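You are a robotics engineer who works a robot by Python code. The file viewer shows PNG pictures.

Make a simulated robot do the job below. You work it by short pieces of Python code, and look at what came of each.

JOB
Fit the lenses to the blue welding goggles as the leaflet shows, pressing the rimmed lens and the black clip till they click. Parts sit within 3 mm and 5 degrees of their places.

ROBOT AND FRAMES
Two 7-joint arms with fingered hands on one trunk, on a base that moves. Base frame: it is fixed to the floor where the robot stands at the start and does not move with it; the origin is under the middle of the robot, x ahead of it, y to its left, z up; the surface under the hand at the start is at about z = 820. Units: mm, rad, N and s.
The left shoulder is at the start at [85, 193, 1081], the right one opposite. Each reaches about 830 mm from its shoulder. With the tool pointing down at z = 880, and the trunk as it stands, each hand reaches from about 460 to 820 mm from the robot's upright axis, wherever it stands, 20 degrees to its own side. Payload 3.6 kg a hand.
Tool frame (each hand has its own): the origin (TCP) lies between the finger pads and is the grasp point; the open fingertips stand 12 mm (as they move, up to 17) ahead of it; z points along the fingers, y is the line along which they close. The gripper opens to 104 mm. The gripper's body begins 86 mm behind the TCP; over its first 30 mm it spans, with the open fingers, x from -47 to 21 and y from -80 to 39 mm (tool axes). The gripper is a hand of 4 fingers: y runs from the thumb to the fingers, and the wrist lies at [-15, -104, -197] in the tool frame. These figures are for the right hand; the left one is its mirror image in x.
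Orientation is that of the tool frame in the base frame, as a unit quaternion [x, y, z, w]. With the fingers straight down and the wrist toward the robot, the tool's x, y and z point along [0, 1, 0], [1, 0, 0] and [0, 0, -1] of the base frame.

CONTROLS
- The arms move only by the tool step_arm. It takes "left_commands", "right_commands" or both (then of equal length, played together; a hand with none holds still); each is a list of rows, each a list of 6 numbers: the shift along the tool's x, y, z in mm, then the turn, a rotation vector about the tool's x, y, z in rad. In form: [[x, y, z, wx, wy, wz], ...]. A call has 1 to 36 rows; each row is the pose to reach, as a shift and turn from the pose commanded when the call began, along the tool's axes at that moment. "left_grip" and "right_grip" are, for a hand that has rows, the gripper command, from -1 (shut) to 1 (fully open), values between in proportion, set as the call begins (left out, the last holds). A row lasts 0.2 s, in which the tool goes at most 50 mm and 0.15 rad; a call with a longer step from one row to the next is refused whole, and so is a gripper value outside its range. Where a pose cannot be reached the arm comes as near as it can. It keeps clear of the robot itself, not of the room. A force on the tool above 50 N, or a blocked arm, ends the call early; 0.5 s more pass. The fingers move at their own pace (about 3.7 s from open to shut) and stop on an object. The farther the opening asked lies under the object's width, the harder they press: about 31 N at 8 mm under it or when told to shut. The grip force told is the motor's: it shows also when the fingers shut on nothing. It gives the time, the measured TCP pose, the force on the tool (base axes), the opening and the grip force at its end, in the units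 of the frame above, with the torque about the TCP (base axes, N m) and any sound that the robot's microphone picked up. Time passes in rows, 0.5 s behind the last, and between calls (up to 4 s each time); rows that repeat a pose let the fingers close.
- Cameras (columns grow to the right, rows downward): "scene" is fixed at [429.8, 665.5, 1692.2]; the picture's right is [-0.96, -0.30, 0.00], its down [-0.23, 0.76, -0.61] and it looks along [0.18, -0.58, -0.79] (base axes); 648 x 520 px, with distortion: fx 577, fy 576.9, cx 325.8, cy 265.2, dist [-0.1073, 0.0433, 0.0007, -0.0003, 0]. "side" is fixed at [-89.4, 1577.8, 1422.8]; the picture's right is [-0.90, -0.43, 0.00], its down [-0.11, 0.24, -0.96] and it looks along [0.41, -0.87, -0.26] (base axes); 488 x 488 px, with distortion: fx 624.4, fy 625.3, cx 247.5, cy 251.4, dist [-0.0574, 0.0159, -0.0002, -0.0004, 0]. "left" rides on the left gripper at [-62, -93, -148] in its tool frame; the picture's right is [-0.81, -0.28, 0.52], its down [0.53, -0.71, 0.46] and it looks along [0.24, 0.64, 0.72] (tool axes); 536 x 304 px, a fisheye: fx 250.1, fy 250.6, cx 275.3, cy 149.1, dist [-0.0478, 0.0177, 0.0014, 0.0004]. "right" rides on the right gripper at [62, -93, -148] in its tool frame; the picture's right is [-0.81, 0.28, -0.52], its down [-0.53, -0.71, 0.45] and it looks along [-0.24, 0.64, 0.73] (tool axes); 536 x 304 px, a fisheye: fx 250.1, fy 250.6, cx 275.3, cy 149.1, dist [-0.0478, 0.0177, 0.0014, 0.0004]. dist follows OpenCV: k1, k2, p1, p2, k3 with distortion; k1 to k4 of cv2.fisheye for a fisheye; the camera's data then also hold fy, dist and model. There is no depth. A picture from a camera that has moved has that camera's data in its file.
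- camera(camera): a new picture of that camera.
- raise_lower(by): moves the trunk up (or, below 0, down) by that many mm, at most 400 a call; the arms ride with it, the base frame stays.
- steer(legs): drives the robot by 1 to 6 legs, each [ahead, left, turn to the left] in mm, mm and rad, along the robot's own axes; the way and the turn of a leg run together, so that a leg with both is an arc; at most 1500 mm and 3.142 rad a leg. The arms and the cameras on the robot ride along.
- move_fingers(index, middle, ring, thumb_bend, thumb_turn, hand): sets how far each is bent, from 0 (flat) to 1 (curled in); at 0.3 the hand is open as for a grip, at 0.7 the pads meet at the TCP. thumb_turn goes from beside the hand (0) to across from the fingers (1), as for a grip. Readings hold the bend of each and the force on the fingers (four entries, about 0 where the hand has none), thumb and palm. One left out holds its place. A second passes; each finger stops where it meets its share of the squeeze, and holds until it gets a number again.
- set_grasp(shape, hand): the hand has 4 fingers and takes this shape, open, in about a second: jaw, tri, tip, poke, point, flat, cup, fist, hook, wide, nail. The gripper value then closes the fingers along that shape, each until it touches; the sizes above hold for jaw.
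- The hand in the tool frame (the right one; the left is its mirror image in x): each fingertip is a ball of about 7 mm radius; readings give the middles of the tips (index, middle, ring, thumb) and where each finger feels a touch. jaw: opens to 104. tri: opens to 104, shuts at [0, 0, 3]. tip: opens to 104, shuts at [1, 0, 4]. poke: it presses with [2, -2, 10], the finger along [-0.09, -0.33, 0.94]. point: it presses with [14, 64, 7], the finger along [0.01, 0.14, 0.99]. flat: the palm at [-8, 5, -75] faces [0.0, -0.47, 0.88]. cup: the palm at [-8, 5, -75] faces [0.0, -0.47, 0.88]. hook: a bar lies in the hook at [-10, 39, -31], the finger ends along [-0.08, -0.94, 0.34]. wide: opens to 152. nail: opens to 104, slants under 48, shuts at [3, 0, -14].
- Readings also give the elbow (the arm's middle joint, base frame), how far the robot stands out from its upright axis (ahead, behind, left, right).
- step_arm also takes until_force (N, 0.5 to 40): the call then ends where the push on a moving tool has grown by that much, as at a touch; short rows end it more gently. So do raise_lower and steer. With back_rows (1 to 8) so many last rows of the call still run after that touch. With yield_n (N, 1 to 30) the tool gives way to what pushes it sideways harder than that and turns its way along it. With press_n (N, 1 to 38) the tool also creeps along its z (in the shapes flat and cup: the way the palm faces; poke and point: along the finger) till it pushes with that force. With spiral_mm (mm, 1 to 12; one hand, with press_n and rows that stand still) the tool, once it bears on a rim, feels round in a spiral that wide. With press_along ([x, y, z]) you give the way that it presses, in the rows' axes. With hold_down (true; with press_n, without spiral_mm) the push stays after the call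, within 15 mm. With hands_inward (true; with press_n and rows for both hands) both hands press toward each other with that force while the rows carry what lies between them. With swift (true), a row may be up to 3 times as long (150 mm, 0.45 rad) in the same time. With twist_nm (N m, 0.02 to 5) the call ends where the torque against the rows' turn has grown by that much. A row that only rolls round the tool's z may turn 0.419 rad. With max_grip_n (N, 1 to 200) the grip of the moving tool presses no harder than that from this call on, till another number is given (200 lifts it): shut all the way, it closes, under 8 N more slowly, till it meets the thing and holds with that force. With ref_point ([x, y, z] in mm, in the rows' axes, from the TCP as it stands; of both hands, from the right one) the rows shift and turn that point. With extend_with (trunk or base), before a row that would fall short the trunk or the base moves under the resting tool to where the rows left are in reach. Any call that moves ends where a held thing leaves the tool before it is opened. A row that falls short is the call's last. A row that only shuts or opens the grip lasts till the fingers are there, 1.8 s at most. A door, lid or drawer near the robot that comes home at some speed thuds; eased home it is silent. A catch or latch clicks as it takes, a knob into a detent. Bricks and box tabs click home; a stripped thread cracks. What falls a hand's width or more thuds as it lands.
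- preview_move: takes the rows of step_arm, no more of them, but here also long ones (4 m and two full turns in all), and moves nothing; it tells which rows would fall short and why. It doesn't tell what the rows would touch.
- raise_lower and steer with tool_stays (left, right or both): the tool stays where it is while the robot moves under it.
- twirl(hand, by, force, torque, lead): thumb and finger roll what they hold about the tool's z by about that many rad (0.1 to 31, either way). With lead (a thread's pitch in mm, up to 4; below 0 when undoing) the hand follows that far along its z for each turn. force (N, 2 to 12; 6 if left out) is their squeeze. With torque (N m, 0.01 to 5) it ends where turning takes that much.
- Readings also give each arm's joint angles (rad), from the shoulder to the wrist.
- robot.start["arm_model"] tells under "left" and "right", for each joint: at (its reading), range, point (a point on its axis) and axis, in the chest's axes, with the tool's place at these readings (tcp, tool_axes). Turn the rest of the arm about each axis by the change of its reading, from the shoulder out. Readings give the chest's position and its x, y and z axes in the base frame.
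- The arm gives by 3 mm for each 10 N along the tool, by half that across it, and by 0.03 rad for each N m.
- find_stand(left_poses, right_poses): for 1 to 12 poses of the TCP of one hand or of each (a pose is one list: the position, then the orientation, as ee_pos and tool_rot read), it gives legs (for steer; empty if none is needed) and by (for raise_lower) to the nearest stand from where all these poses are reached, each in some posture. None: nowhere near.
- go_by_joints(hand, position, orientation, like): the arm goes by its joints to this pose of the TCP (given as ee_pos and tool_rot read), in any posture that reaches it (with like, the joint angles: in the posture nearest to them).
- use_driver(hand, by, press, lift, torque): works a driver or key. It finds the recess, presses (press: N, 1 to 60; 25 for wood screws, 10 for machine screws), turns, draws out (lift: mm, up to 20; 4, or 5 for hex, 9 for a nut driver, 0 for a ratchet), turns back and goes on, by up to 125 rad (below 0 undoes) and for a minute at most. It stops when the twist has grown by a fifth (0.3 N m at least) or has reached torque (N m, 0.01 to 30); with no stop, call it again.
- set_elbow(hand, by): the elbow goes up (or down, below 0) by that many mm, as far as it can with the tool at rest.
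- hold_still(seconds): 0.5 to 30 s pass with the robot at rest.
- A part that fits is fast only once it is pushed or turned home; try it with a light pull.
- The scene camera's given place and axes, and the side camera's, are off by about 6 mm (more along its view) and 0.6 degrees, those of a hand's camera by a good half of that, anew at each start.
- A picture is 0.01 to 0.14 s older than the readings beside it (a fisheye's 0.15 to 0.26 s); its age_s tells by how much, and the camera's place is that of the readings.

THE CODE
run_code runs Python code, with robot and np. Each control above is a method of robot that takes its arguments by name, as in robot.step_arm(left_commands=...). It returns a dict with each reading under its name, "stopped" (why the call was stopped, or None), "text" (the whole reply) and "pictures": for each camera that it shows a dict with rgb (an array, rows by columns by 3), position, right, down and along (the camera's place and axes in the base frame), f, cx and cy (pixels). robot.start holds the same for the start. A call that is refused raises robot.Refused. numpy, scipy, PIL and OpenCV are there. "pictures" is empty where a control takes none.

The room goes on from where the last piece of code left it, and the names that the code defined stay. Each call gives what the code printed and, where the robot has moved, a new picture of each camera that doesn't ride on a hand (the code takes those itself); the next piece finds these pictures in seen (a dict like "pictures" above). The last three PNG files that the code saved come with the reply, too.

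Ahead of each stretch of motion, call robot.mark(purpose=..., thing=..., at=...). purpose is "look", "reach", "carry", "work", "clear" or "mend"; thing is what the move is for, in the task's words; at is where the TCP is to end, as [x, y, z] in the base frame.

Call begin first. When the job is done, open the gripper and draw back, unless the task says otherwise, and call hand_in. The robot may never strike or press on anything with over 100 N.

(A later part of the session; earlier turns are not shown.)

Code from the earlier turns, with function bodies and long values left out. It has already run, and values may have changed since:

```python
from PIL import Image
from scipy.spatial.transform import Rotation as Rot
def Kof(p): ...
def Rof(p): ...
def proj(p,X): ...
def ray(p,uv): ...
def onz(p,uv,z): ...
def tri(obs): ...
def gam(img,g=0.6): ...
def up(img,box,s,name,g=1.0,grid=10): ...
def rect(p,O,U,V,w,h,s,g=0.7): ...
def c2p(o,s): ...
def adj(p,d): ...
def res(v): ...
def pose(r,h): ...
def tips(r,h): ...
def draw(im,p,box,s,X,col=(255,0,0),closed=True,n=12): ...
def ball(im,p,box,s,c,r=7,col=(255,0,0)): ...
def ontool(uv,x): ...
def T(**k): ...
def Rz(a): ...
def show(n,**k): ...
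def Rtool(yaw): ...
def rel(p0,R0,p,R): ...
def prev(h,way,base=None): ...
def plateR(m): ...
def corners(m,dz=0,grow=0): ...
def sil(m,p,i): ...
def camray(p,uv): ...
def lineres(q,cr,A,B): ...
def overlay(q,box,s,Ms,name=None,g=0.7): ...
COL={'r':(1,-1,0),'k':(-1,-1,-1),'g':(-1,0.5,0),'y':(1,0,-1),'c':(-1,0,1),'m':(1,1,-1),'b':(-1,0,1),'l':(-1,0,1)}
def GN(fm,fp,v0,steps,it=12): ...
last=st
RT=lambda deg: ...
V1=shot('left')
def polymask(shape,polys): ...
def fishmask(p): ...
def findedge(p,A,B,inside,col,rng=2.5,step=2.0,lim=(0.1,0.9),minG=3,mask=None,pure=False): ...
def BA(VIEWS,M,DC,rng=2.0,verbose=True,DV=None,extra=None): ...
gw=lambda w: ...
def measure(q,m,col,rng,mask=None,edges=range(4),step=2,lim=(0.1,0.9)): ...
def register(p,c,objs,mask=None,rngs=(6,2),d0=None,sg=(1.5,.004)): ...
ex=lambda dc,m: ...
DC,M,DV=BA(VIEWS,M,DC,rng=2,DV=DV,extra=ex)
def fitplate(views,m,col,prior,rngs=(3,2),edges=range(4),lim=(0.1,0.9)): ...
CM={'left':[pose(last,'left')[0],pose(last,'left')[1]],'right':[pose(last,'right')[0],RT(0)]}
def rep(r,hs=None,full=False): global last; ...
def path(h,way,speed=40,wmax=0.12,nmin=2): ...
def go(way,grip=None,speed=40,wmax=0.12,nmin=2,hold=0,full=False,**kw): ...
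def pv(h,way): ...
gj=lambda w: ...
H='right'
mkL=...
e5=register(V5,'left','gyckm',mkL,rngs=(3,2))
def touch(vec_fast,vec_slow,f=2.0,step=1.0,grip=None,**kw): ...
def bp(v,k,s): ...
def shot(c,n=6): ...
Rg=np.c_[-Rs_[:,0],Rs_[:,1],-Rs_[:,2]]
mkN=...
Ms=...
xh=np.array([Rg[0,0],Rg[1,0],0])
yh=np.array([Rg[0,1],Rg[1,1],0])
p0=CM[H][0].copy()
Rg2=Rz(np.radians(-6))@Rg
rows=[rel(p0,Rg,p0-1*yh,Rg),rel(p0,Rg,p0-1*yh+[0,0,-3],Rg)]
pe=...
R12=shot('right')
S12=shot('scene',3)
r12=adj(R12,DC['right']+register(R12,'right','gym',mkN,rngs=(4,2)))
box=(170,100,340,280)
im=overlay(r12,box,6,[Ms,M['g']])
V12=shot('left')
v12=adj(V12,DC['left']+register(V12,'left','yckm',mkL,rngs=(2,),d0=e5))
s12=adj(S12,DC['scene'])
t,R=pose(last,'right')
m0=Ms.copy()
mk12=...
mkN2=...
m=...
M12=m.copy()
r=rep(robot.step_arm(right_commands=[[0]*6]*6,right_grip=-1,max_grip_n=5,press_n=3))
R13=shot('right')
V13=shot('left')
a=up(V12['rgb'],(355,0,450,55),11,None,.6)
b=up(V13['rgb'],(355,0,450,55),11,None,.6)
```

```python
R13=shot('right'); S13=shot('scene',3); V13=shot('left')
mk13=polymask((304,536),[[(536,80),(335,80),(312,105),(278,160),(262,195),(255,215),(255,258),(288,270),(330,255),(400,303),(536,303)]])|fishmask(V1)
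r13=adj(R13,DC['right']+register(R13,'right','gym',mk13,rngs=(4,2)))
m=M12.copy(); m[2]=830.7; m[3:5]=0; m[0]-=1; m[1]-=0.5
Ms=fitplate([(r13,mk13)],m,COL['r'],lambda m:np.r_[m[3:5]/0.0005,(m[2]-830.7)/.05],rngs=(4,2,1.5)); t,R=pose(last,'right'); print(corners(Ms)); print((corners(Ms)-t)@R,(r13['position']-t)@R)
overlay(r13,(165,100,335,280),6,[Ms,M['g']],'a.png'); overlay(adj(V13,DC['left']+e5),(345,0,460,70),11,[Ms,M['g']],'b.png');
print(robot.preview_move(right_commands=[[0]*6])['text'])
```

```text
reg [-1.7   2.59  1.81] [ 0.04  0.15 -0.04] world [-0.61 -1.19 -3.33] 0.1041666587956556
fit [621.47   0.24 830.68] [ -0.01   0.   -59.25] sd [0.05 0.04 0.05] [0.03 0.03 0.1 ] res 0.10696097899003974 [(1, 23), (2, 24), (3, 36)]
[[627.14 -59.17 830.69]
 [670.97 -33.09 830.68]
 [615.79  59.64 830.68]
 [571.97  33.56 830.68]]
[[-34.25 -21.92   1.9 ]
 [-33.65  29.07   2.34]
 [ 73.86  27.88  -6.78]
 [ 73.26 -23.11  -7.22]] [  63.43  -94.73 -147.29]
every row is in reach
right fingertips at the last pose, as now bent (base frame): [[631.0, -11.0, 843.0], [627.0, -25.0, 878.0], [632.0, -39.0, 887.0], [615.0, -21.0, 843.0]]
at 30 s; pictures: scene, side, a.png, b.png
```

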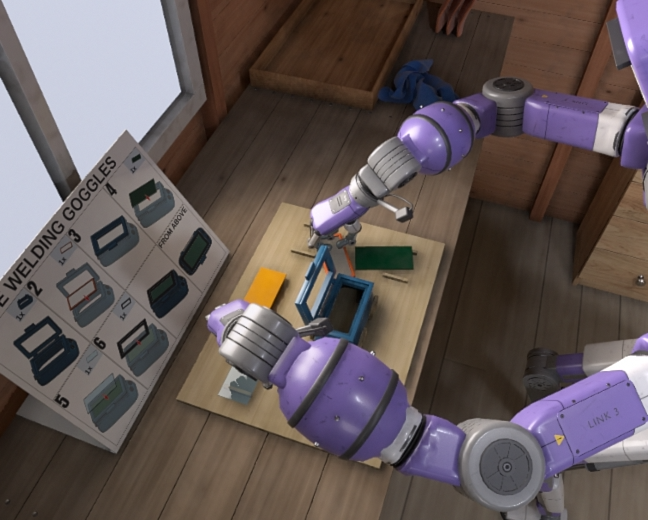

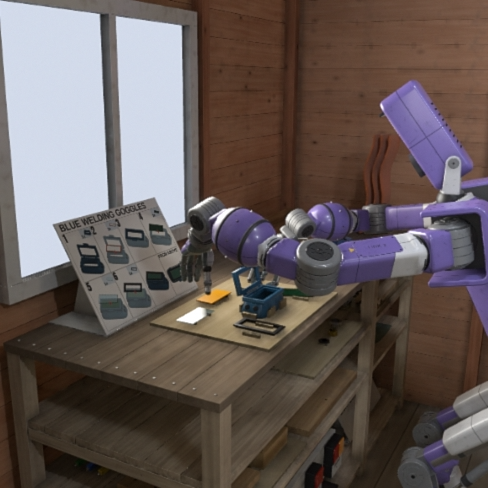

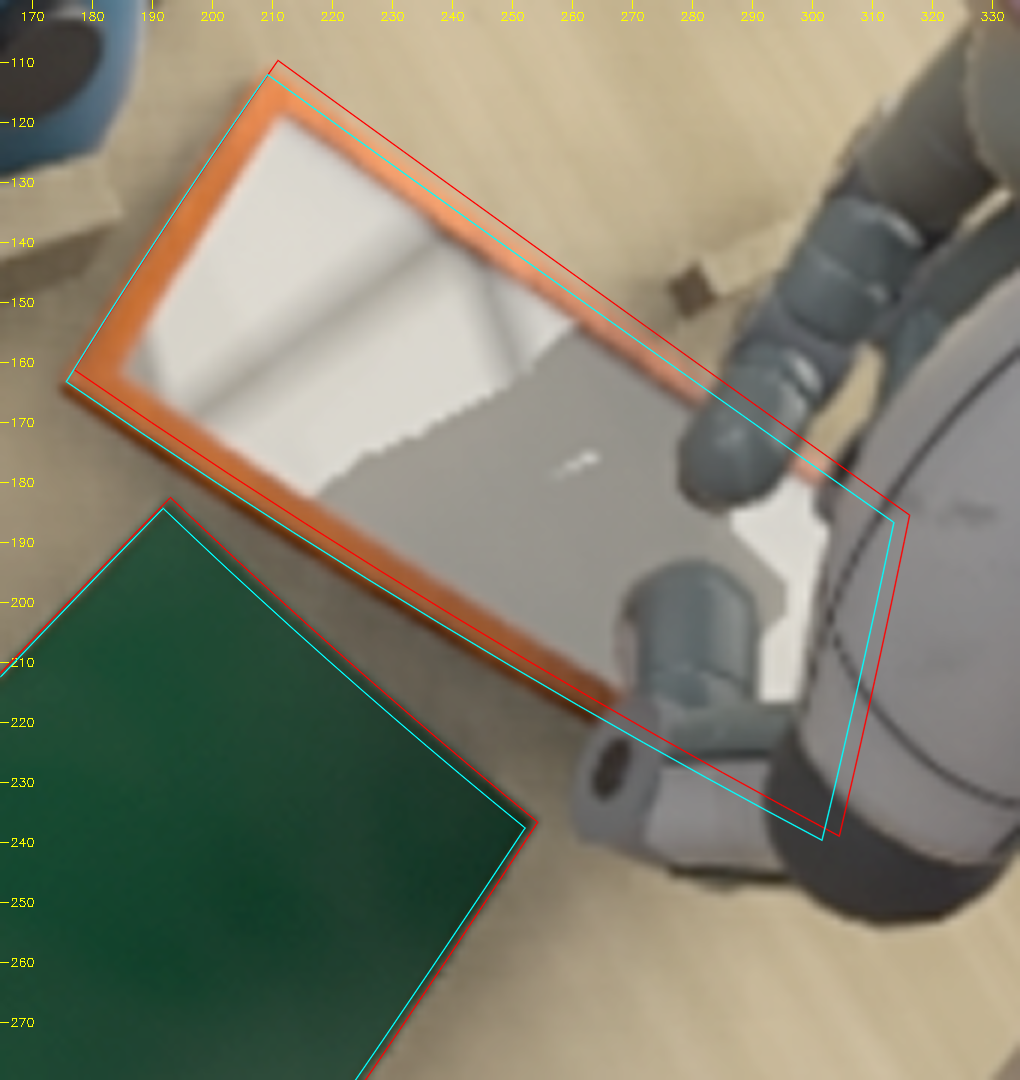

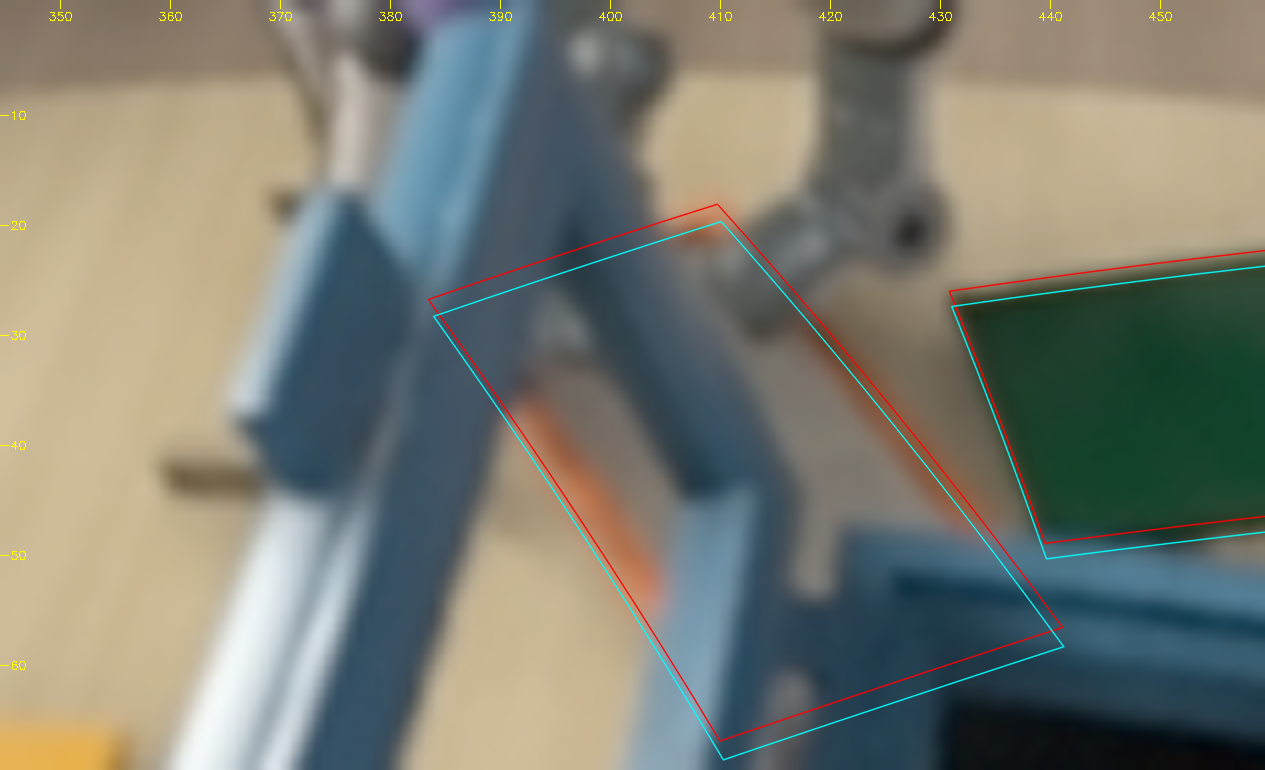

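```python
t,R=pose(last,'right'); Rn=RT(30.5); xh,yh=Rn[:,0],Rn[:,1]
pt=t+R@[0,0,-14]+[0,0,-14]-3*xh+1.5*yh
r=go([(pt+[0,0,0.5],Rn)],grip=gj(51),speed=5,wmax=0.04,hold=4,max_grip_n=20)
R14=shot('right'); r14=adj(R14,DC['right']+register(R14,'right','gym',mk13,rngs=(4,2)))
t,R=pose(last,'right'); print((corners(Ms)-t)@R,(r14['position']-t)@R)
box=(170,100,340,280); im=overlay(r14,box,6,[Ms,M['g']])
for t in tips(last,'right'): ball(im,r14,np.array(box),6,t)
Image.fromarray(im).save('a.png'); V14=shot('left'); up(V14['rgb'],(355,0,450,55),11,'b.png',.6);
```

```text
right t 32.1 stop None pos [631.6 -21.2 831.9] yaw 30.51 z [0.007, 0.005, -1.0] F [-0.7, -0.6, 0.1] w 50.6 g 0.0 ff [0.0, 0.0, 0.0, 0.1, 0.1, 0.1]
  tips [[0.1, 32.6, -11.7], [-8.4, -3.6, -47.6], [-24.8, -7.0, -54.9], [1.1, -33.2, -13.7]] bend [0.58, 0.93, 0.95, 0.38, 1.0] j [1.888, 0.482, -1.344, 1.51, -2.126, 1.072, -2.618]
   {'left_mean force': [-0.04, -0.08, 0.12], 'right_mean force': [-0.05, 0.19, -0.29]}
reg [-2.34  3.36  1.66] [ 0.03  0.06 -0.01] world [-1.51 -1.24 -3.96] 0.15262497569060357
[[-30.44 -23.13   0.99]
 [-30.23  27.87   1.45]
 [ 77.67  27.41   1.51]
 [ 77.45 -23.59   1.04]] [  64.09  -95.51 -146.79]
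at 32 s; pictures: scene, side, a.png, b.png
```

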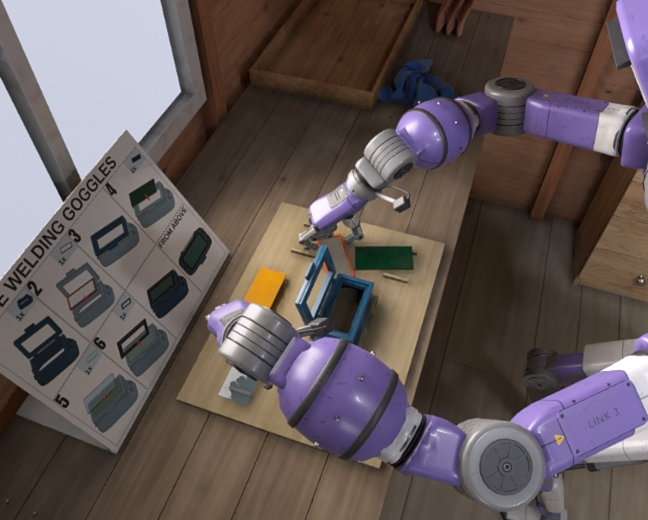

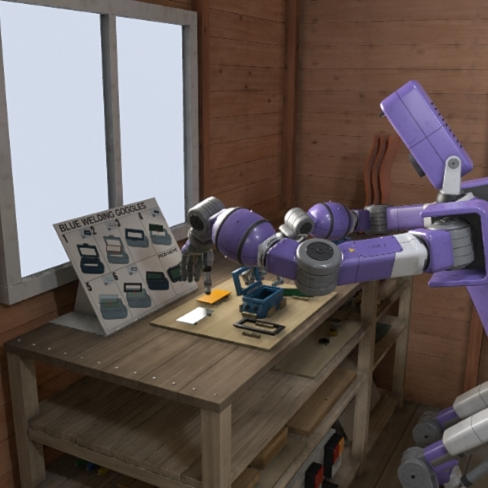

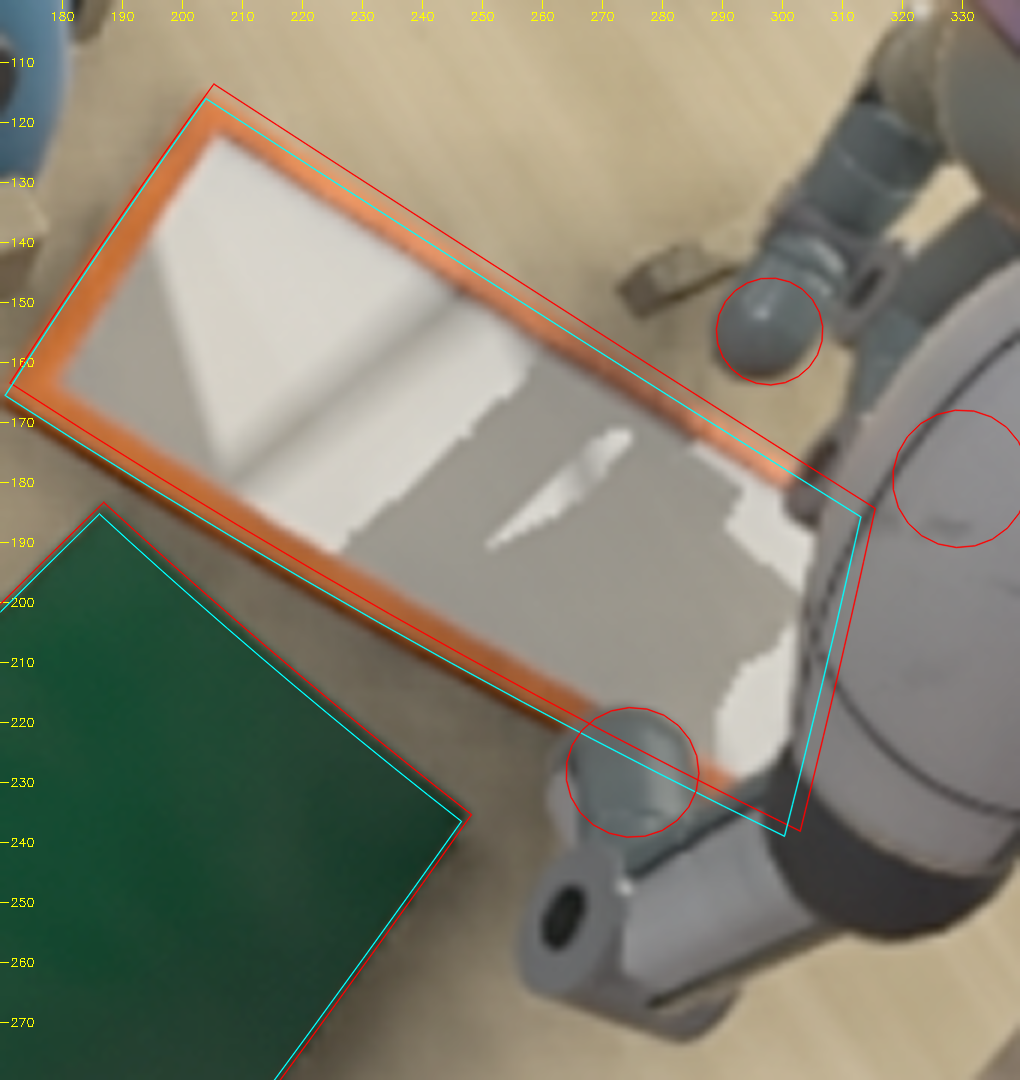

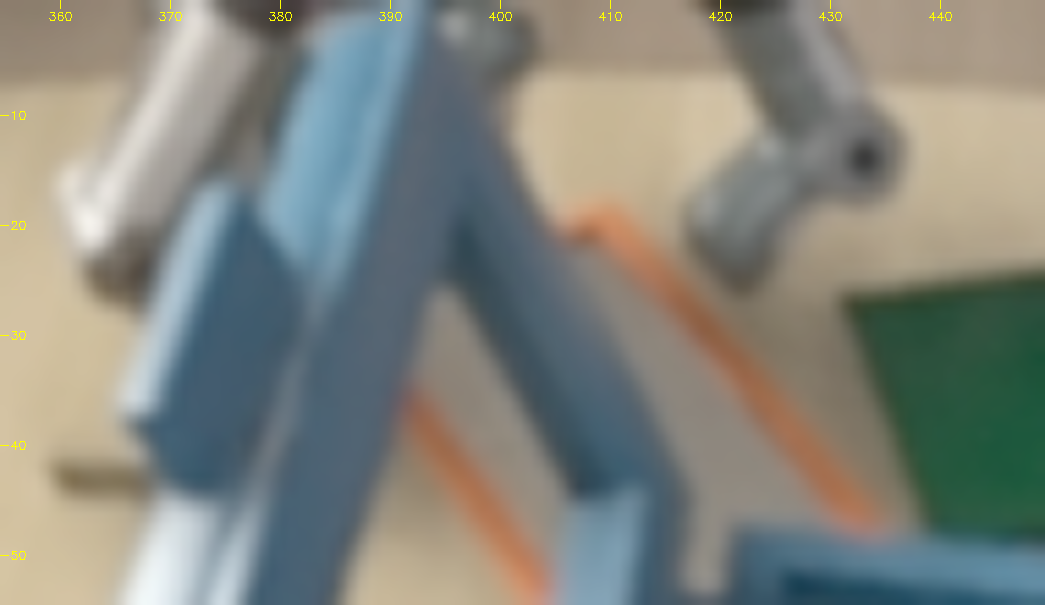

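```python
r=touch(0.7*yh+[0,0,-3.5],[0,0,-6.5],step=1.0,f=2.5)
r=rep(robot.step_arm(right_commands=[[0]*6]*2,press_n=4))
V15=shot('left'); R15=shot('right')
up(V15['rgb'],(355,0,450,55),11,'b.png',.6); up(R15['rgb'],(170,100,340,280),6,'a.png',.6);
```

```text
right t 33.8 stop stopped in row 6 (right hand): the force on the tool changed by as much as was asked; the commanded pose now lies on the row's line, as far along as the tool got pos [631.6 -19.8 825.2] yaw 30.67 z [0.007, 0.005, -1.0] F [-0.3, -0.1, 1.0] w 50.1 g 0.0 ff [0.1, 0.0, 0.0, 0.1, 0.6, 0.1]
  tips [[0.1, 32.6, -11.7], [-8.4, -3.6, -47.6], [-24.8, -7.0, -54.9], [1.1, -33.2, -13.7]] bend [0.58, 0.93, 0.95, 0.38, 1.0] j [1.881, 0.473, -1.347, 1.496, -2.133, 1.061, -2.62]
   {'right_touch': [None, None, None, [-0.7, -27.5, -5.4]], 'stopped in row 6 (right hand)': "the force on the tool changed by as much as was asked; the commanded pose now lies on the row's line, as far along as the tool got"}
right t 34.3 stop None pos [631.6 -19.9 825. ] yaw 30.51 z [0.007, 0.005, -1.0] F [-0.9, -0.3, 4.3] w 50.1 g 0.0 ff [0.1, 0.1, 0.0, 0.0, 4.3, 0.0]
  tips [[0.1, 32.6, -11.7], [-8.4, -3.6, -47.6], [-24.8, -7.0, -54.9], [1.1, -33.2, -13.7]] bend [0.58, 0.93, 0.95, 0.38, 1.0] j [1.88, 0.473, -1.349, 1.496, -2.133, 1.059, -2.62]
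   {'left_mean force': [0.45, -0.35, -0.24], 'right_mean force': [-0.15, -0.01, 1.86], 'right_touch': [None, None, None, [-3.6, -29.6, -4.8]]}
at 34 s; pictures: scene, side, b.png, a.png
```

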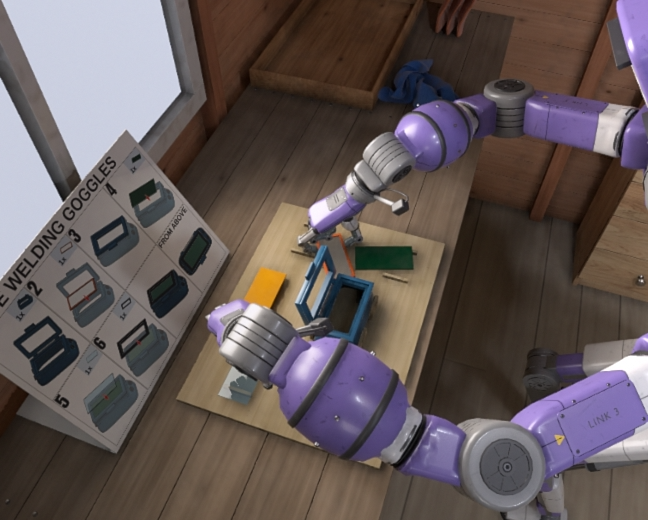

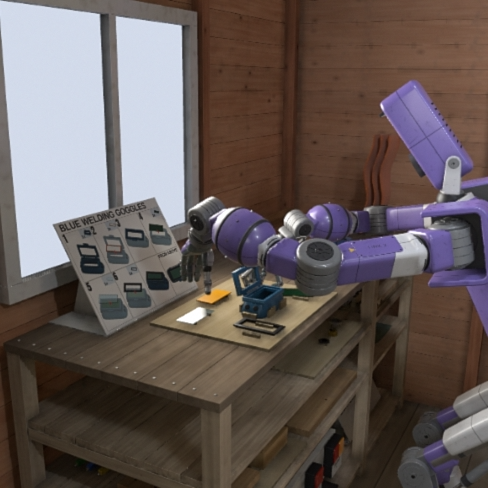

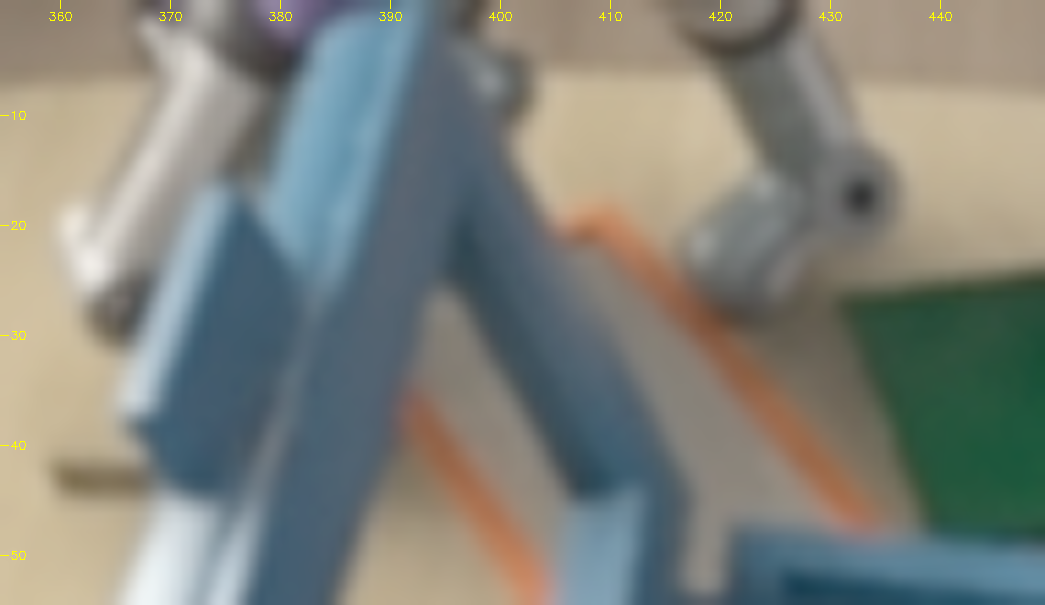

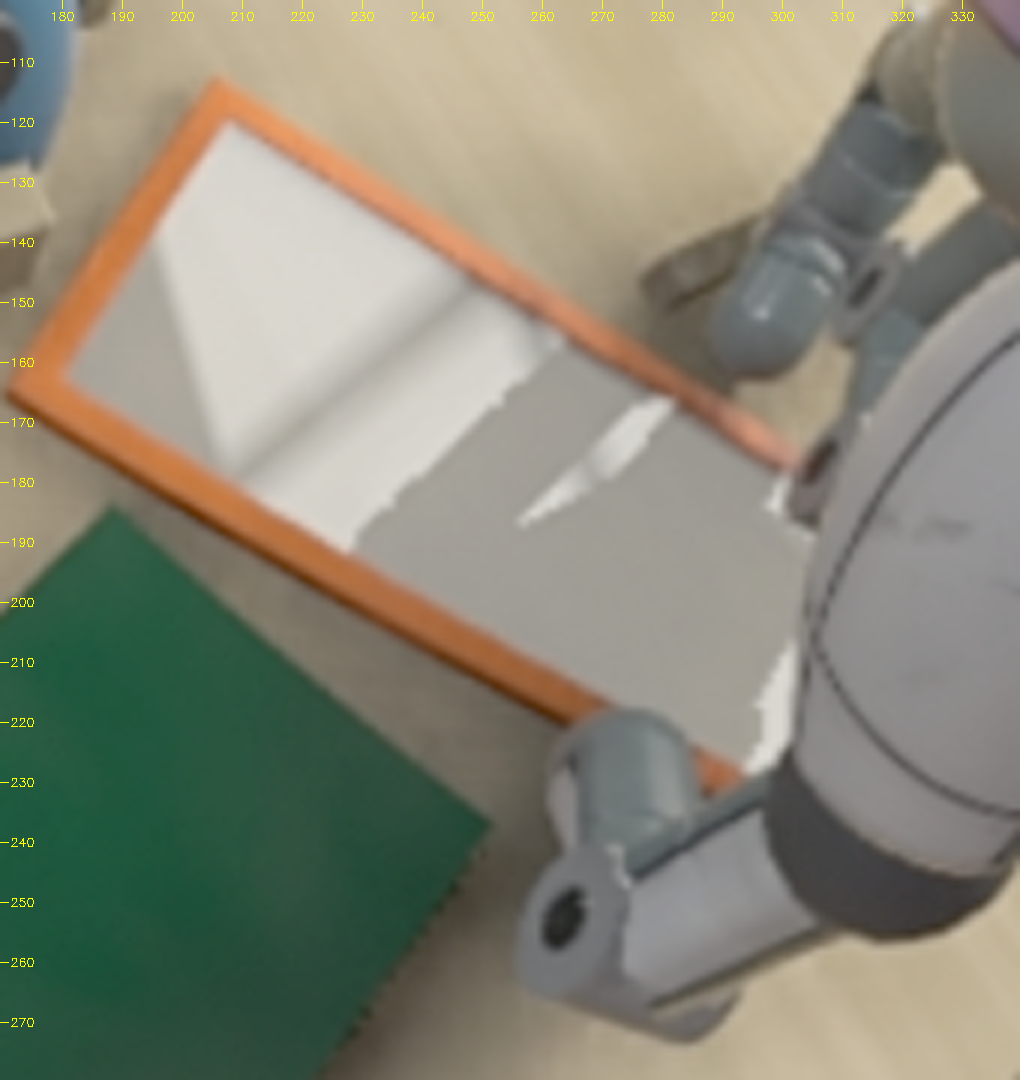

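```python
r=rep(robot.step_arm(right_commands=[[0,0,0,0.014,0,0]]*3,press_n=4))
CM[H]=[pose(r,H)[0],Rn@Rot.from_rotvec([0.014,0,0]).as_matrix()]
if r['right_finger forces'][0]>0.5:
    r=rep(robot.step_arm(right_commands=[[0]*6]*6,right_grip=gj(30),max_grip_n=5,press_n=3))
    CM[H][0]=pose(r,H)[0]
V15=shot('left'); R15=shot('right')
up(V15['rgb'],(355,0,450,55),11,'b.png',.6); up(R15['rgb'],(170,100,340,280),6,'a.png',.6);
```

```text
right t 35.1 stop None pos [631.5 -20.  825.1] yaw 30.51 z [-0.003, 0.002, -1.0] F [0.0, 0.6, 2.9] w 50.5 g 0.1 ff [0.0, 0.0, 0.0, 0.0, 3.6, 0.1]
  tips [[0.1, 32.6, -11.7], [-8.4, -3.6, -47.6], [-24.8, -7.0, -54.9], [-0.6, -33.6, -12.0]] bend [0.58, 0.93, 0.95, 0.38, 1.0] j [1.883, 0.468, -1.347, 1.485, -2.121, 1.068, -2.627]
   {'left_mean force': [0.08, 0.0, -0.2], 'right_mean force': [0.36, 0.08, 3.72], 'right_touch': [None, None, None, [-2.9, -29.1, -3.9]]}
at 35 s; pictures: scene, side, b.png, a.png
```

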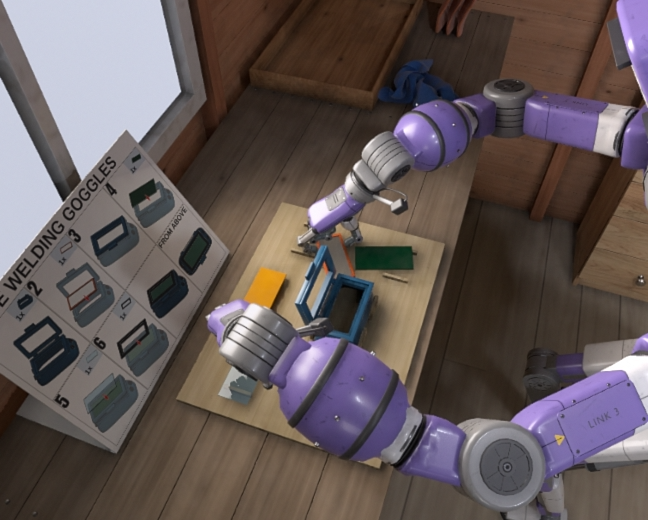

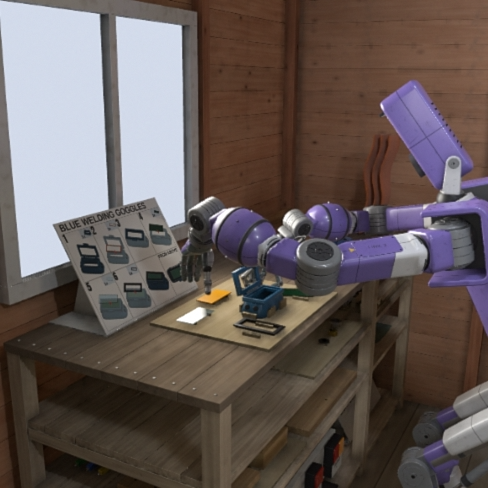

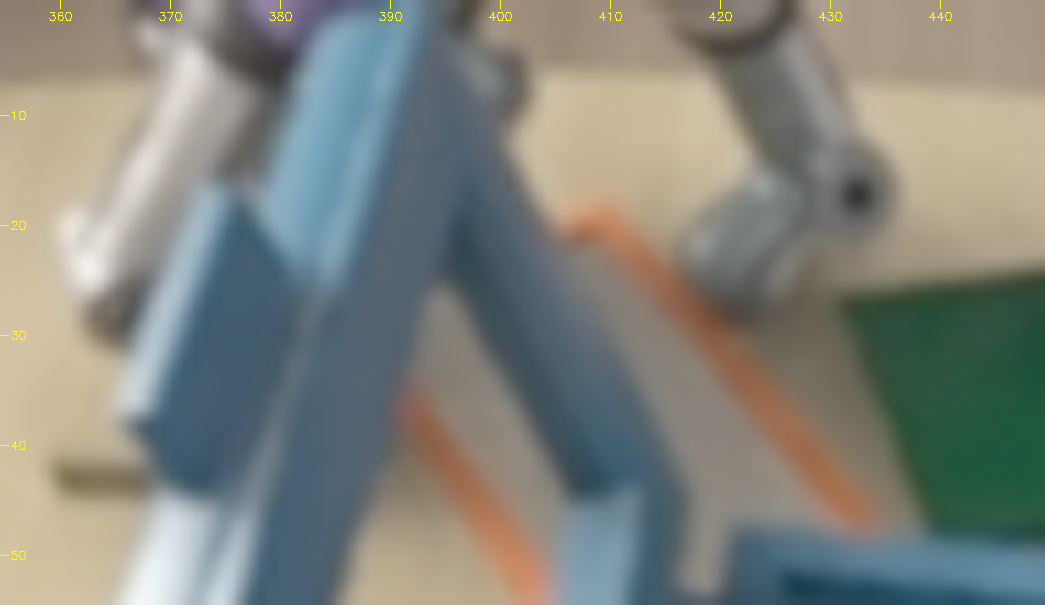

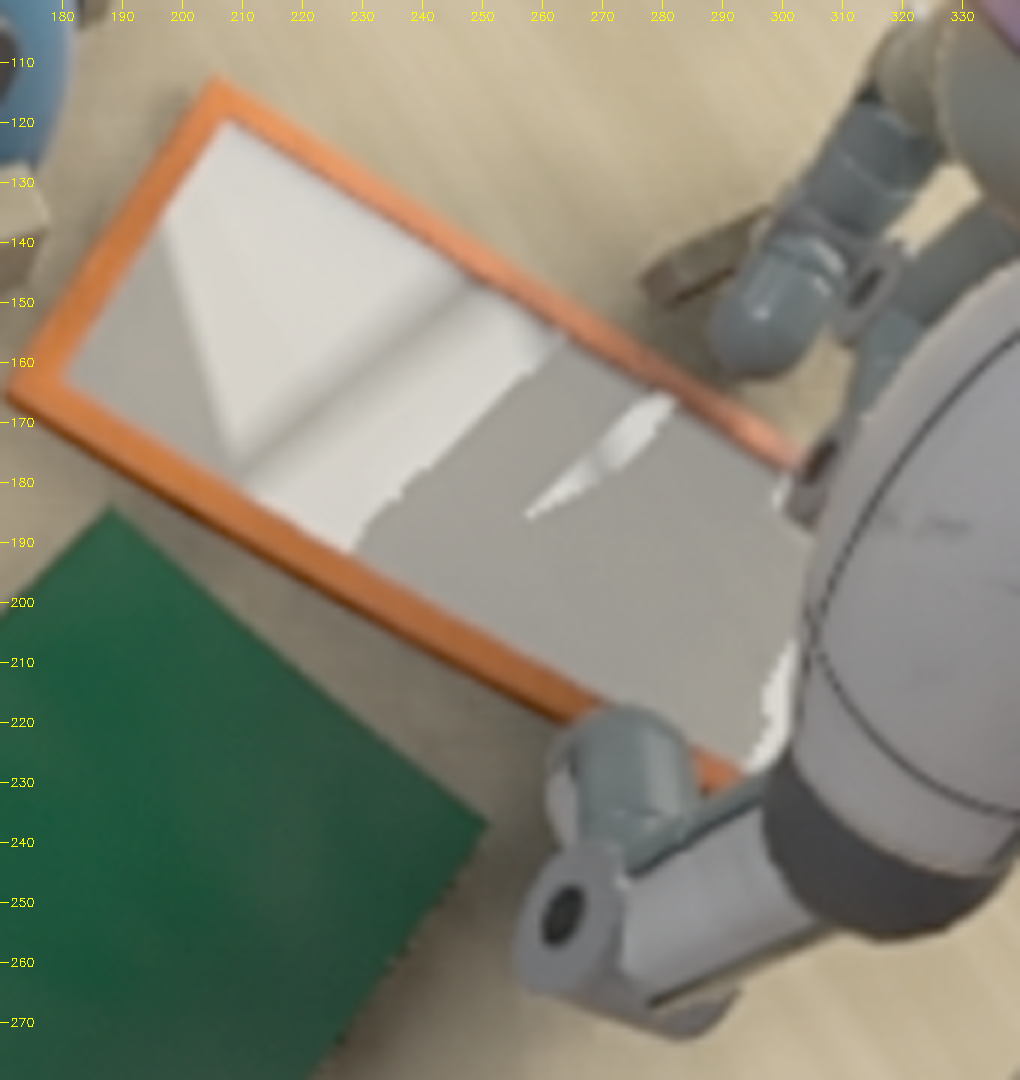

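```python
r=rep(robot.step_arm(right_commands=[[0,0,0,0.02,0,0]]*3,press_n=4))
CM[H]=[pose(r,H)[0],Rn@Rot.from_rotvec([0.034,0,0]).as_matrix()]
if r['right_finger forces'][0]>0.5:
    r=rep(robot.step_arm(right_commands=[[0]*6]*6,right_grip=gj(30),max_grip_n=5,press_n=3))
    CM[H][0]=pose(r,H)[0]
V15=shot('left'); R15=shot('right')
up(V15['rgb'],(355,0,450,55),11,'b.png',.6); up(R15['rgb'],(170,100,340,280),6,'a.png',.6);
```

```text
right t 36.1 stop None pos [632.  -19.9 825.5] yaw 30.67 z [-0.015, -0.01, -1.0] F [-0.7, -0.6, 5.2] w 50.6 g 0.0 ff [5.0, 0.0, 0.0, 0.1, 0.0, 0.0]
  tips [[0.1, 32.6, -11.7], [-8.4, -3.6, -47.6], [-24.8, -7.0, -54.9], [1.4, -34.2, -13.1]] bend [0.58, 0.93, 0.95, 0.38, 1.0] j [1.892, 0.457, -1.349, 1.466, -2.105, 1.08, -2.642]
   {'left_mean force': [0.12, -0.02, -0.34], 'right_mean force': [-0.04, -0.62, 4.55], 'right_touch': [[3.8, 35.2, -7.9], None, None, None]}
right t 38.0 stop None pos [632.2 -19.6 824.1] yaw 30.67 z [-0.02, -0.011, -1.0] F [0.4, -1.4, 2.3] w 44.1 g 4.8 ff [7.4, 0.0, 0.0, 0.1, 4.8, 0.0]
  tips [[1.7, 29.8, -13.5], [-9.1, -3.7, -56.7], [-24.3, -4.4, -63.9], [1.2, -29.1, -14.8]] bend [0.61, 0.99, 1.0, 0.41, 1.0] j [1.892, 0.457, -1.351, 1.466, -2.103, 1.082, -2.642]
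   {'left_mean force': [-0.2, -0.07, -0.1], 'right_mean force': [0.62, -0.43, 2.85], 'right_touch': [[-3.3, 25.5, -7.5], None, None, [-2.4, -24.8, -7.0]]}
at 38 s; pictures: scene, side, b.png, a.png
```

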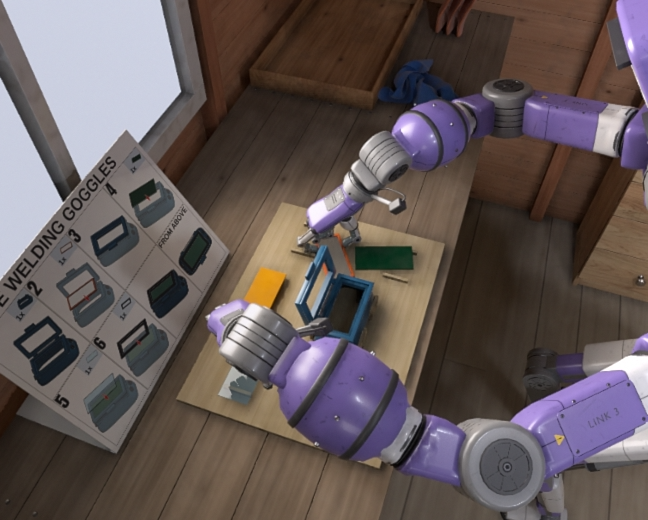

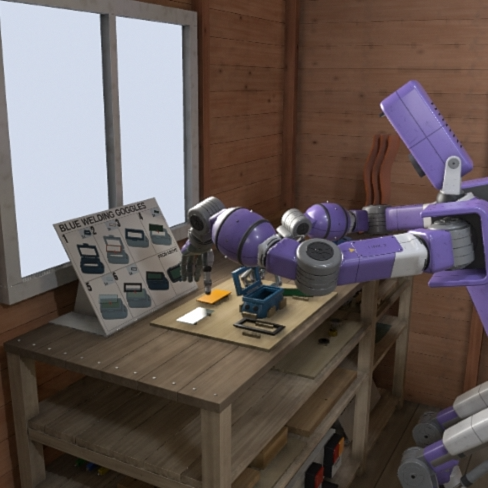

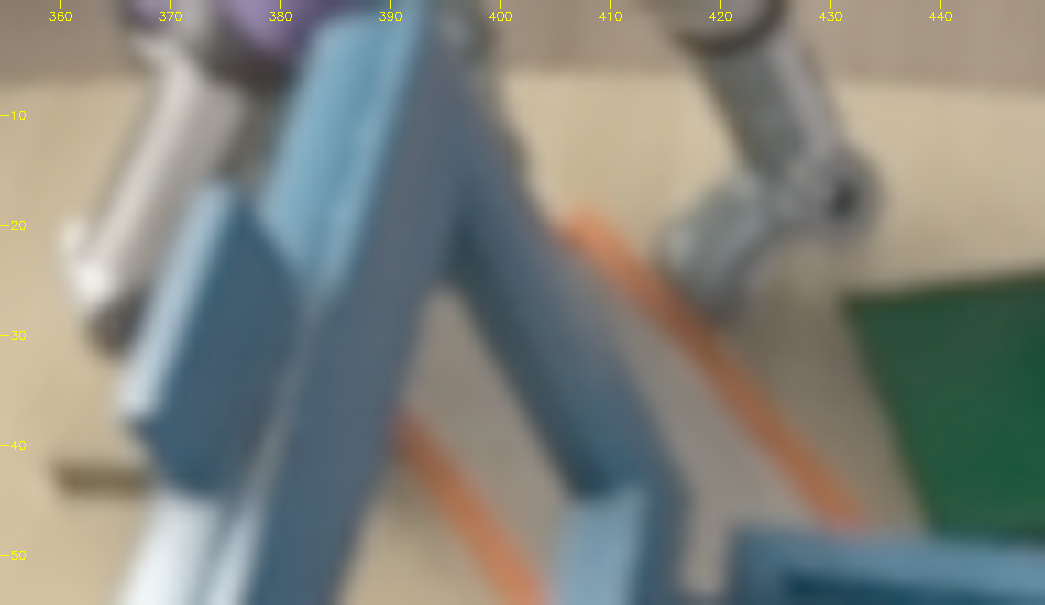

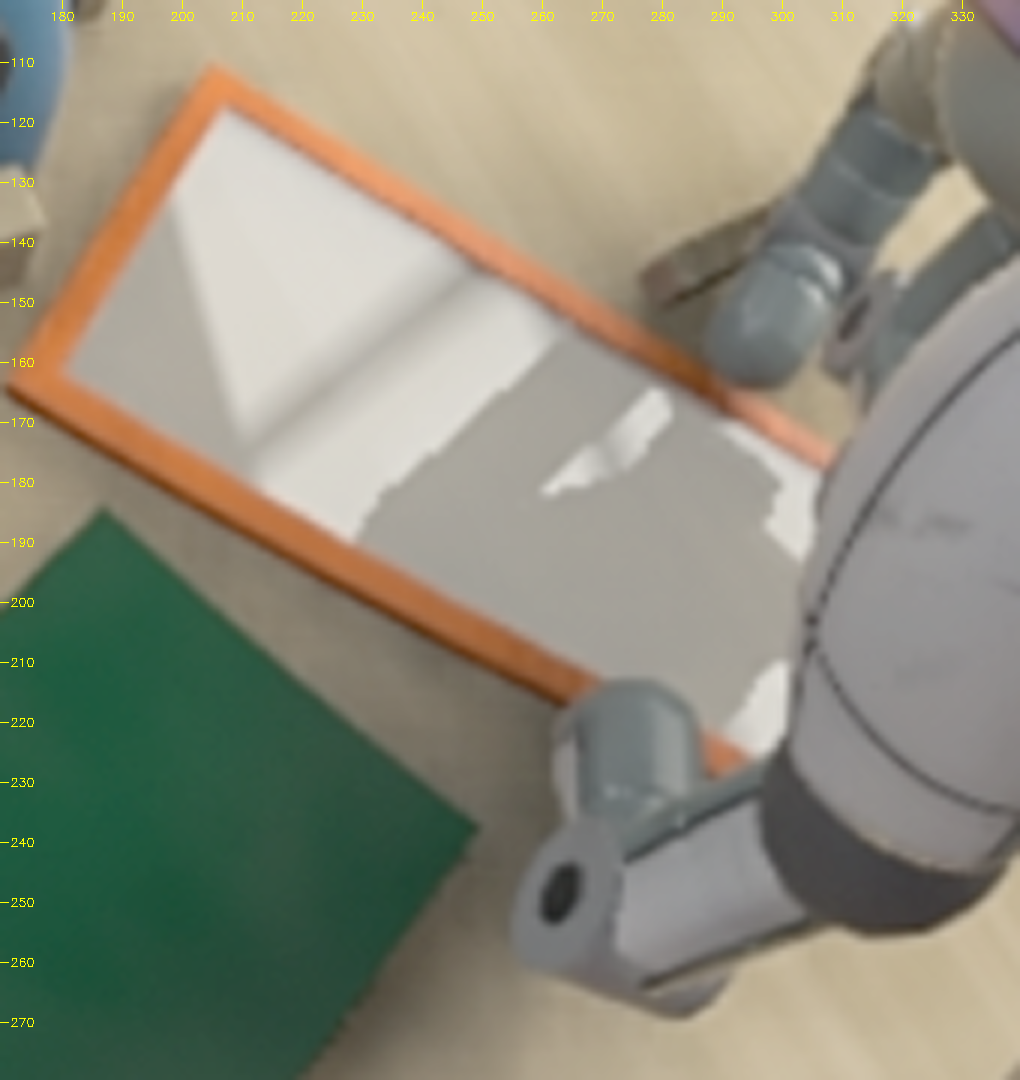

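```python
r=go([(CM[H][0]+[0,0,14],CM[H][1])],speed=6,hold=1)
V16=shot('left'); R16=shot('right')
a=up(R15['rgb'],(165,100,325,270),4,None,.7); b=up(R16['rgb'],(165,100,325,270),4,None,.7)
Image.fromarray(np.hstack([a,b])).save('a.png')
up(V16['rgb'],(355,0,450,55),11,'b.png',.6);
```

```text
right t 39.3 stop None pos [632.6 -19.5 838.9] yaw 30.77 z [-0.021, -0.013, -1.0] F [-0.3, -0.5, 0.3] w 46.1 g 5.1 ff [5.8, 0.0, 0.0, 0.1, 5.8, 0.0]
  tips [[1.4, 31.3, -12.7], [-9.1, -3.7, -56.7], [-24.3, -4.4, -63.9], [1.9, -28.8, -15.2]] bend [0.6, 0.99, 1.0, 0.42, 1.0] j [1.915, 0.456, -1.342, 1.47, -2.082, 1.108, -2.648]
   {'right_touch': [[-2.8, 26.9, -7.3], None, None, [-2.1, -23.3, -7.0]]}
at 39 s; pictures: scene, side, a.png, b.png
```

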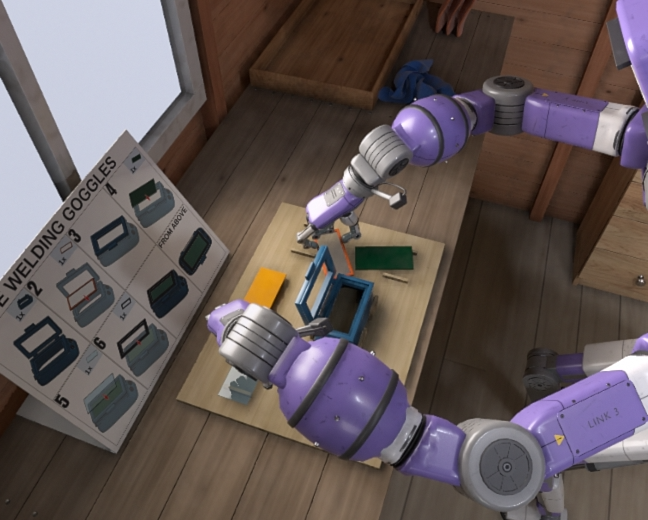

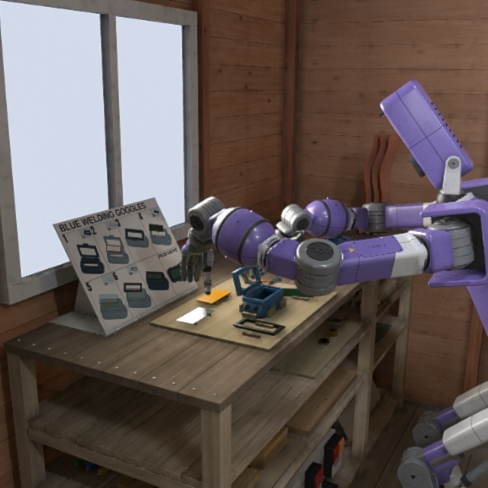

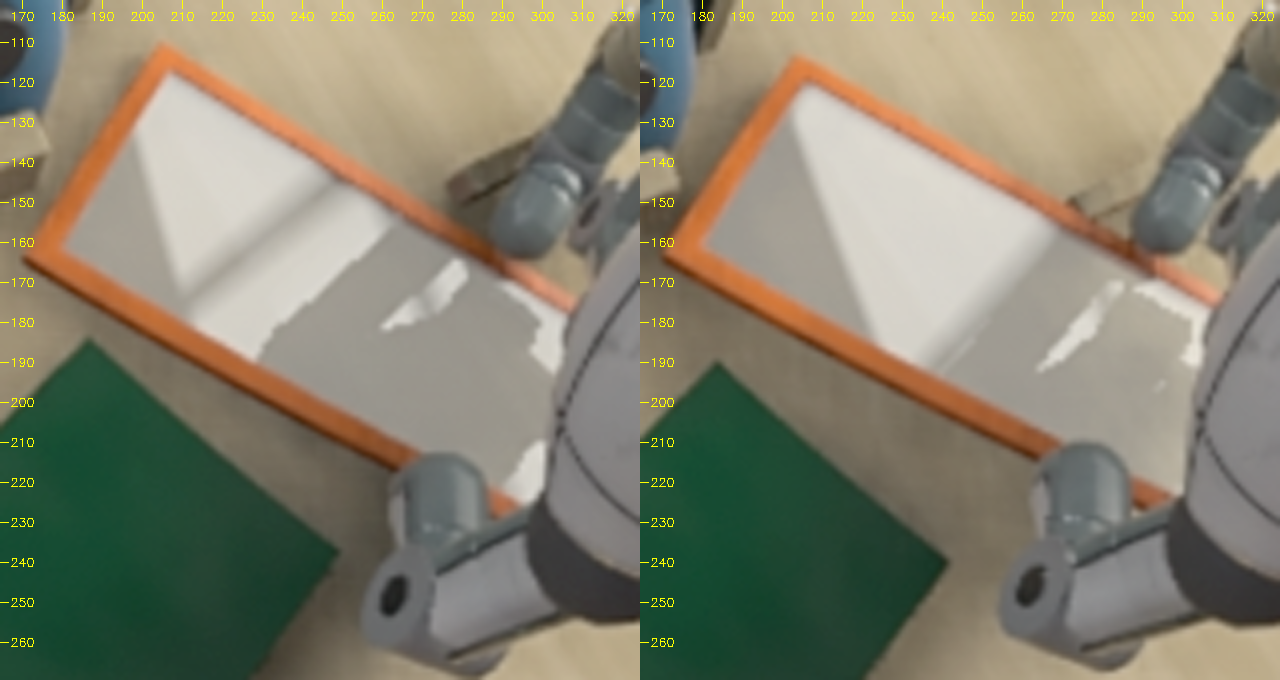

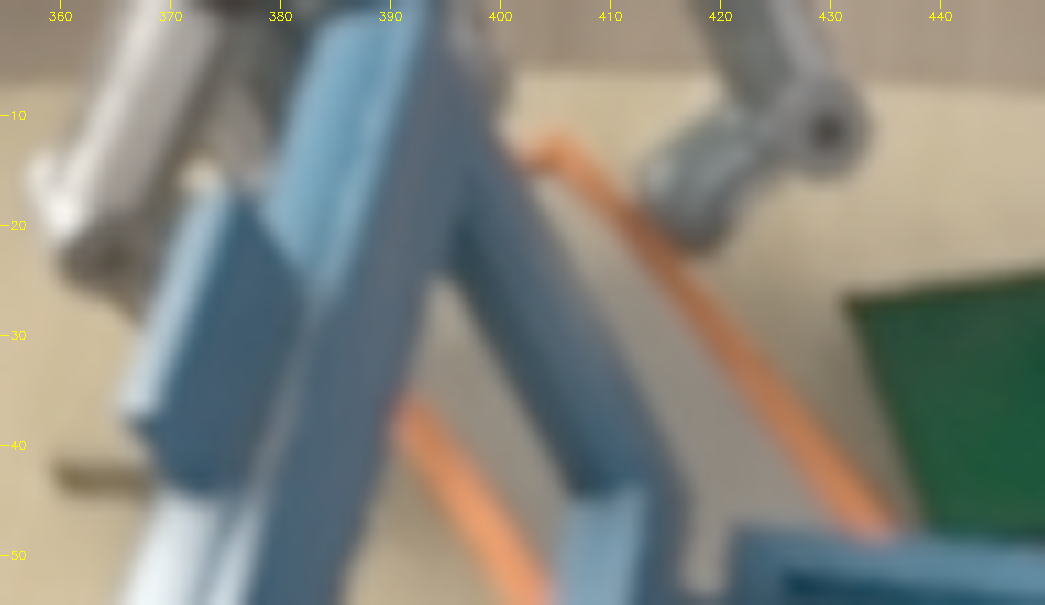

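```python
robot.mark(purpose='carry',thing='rimmed lens',at=[546,106,868])
r=go([(CM[H][0]+[0,-2,16],CM[H][1])],speed=8,hold=1)
V17=shot('left'); R17=shot('right')
a=up(R16['rgb'],(165,100,325,270),4,None,.7); b=up(R17['rgb'],(165,100,325,270),4,None,.7)
Image.fromarray(np.hstack([a,b])).save('a.png')
up(V17['rgb'],(355,0,450,55),11,'b.png',.6);
o=lambda p:np.clip((p['rgbf'][...,0]-p['rgbf'][...,1])*3,0,255)
up(np.stack([o(R15),o(R16),o(R17)],-1).astype(np.uint8),(165,100,325,240),7,'c.png');
```

```text
right t 40.5 stop None pos [631.1 -21.  852.5] yaw 30.77 z [-0.021, -0.013, -1.0] F [0.3, -1.0, -1.3] w 46.1 g 5.7 ff [5.9, 0.1, 0.0, 0.0, 5.7, 0.0]
  tips [[1.4, 31.3, -12.7], [-9.1, -3.7, -56.7], [-24.3, -4.4, -63.9], [1.9, -28.8, -15.2]] bend [0.59, 0.99, 1.0, 0.42, 1.0] j [1.937, 0.464, -1.33, 1.482, -2.059, 1.134, -2.651]
   {'right_touch': [[-2.4, 26.3, -6.4], None, None, [-1.9, -24.2, -6.7]]}
at 41 s; pictures: scene, side, a.png, b.png, c.png
```

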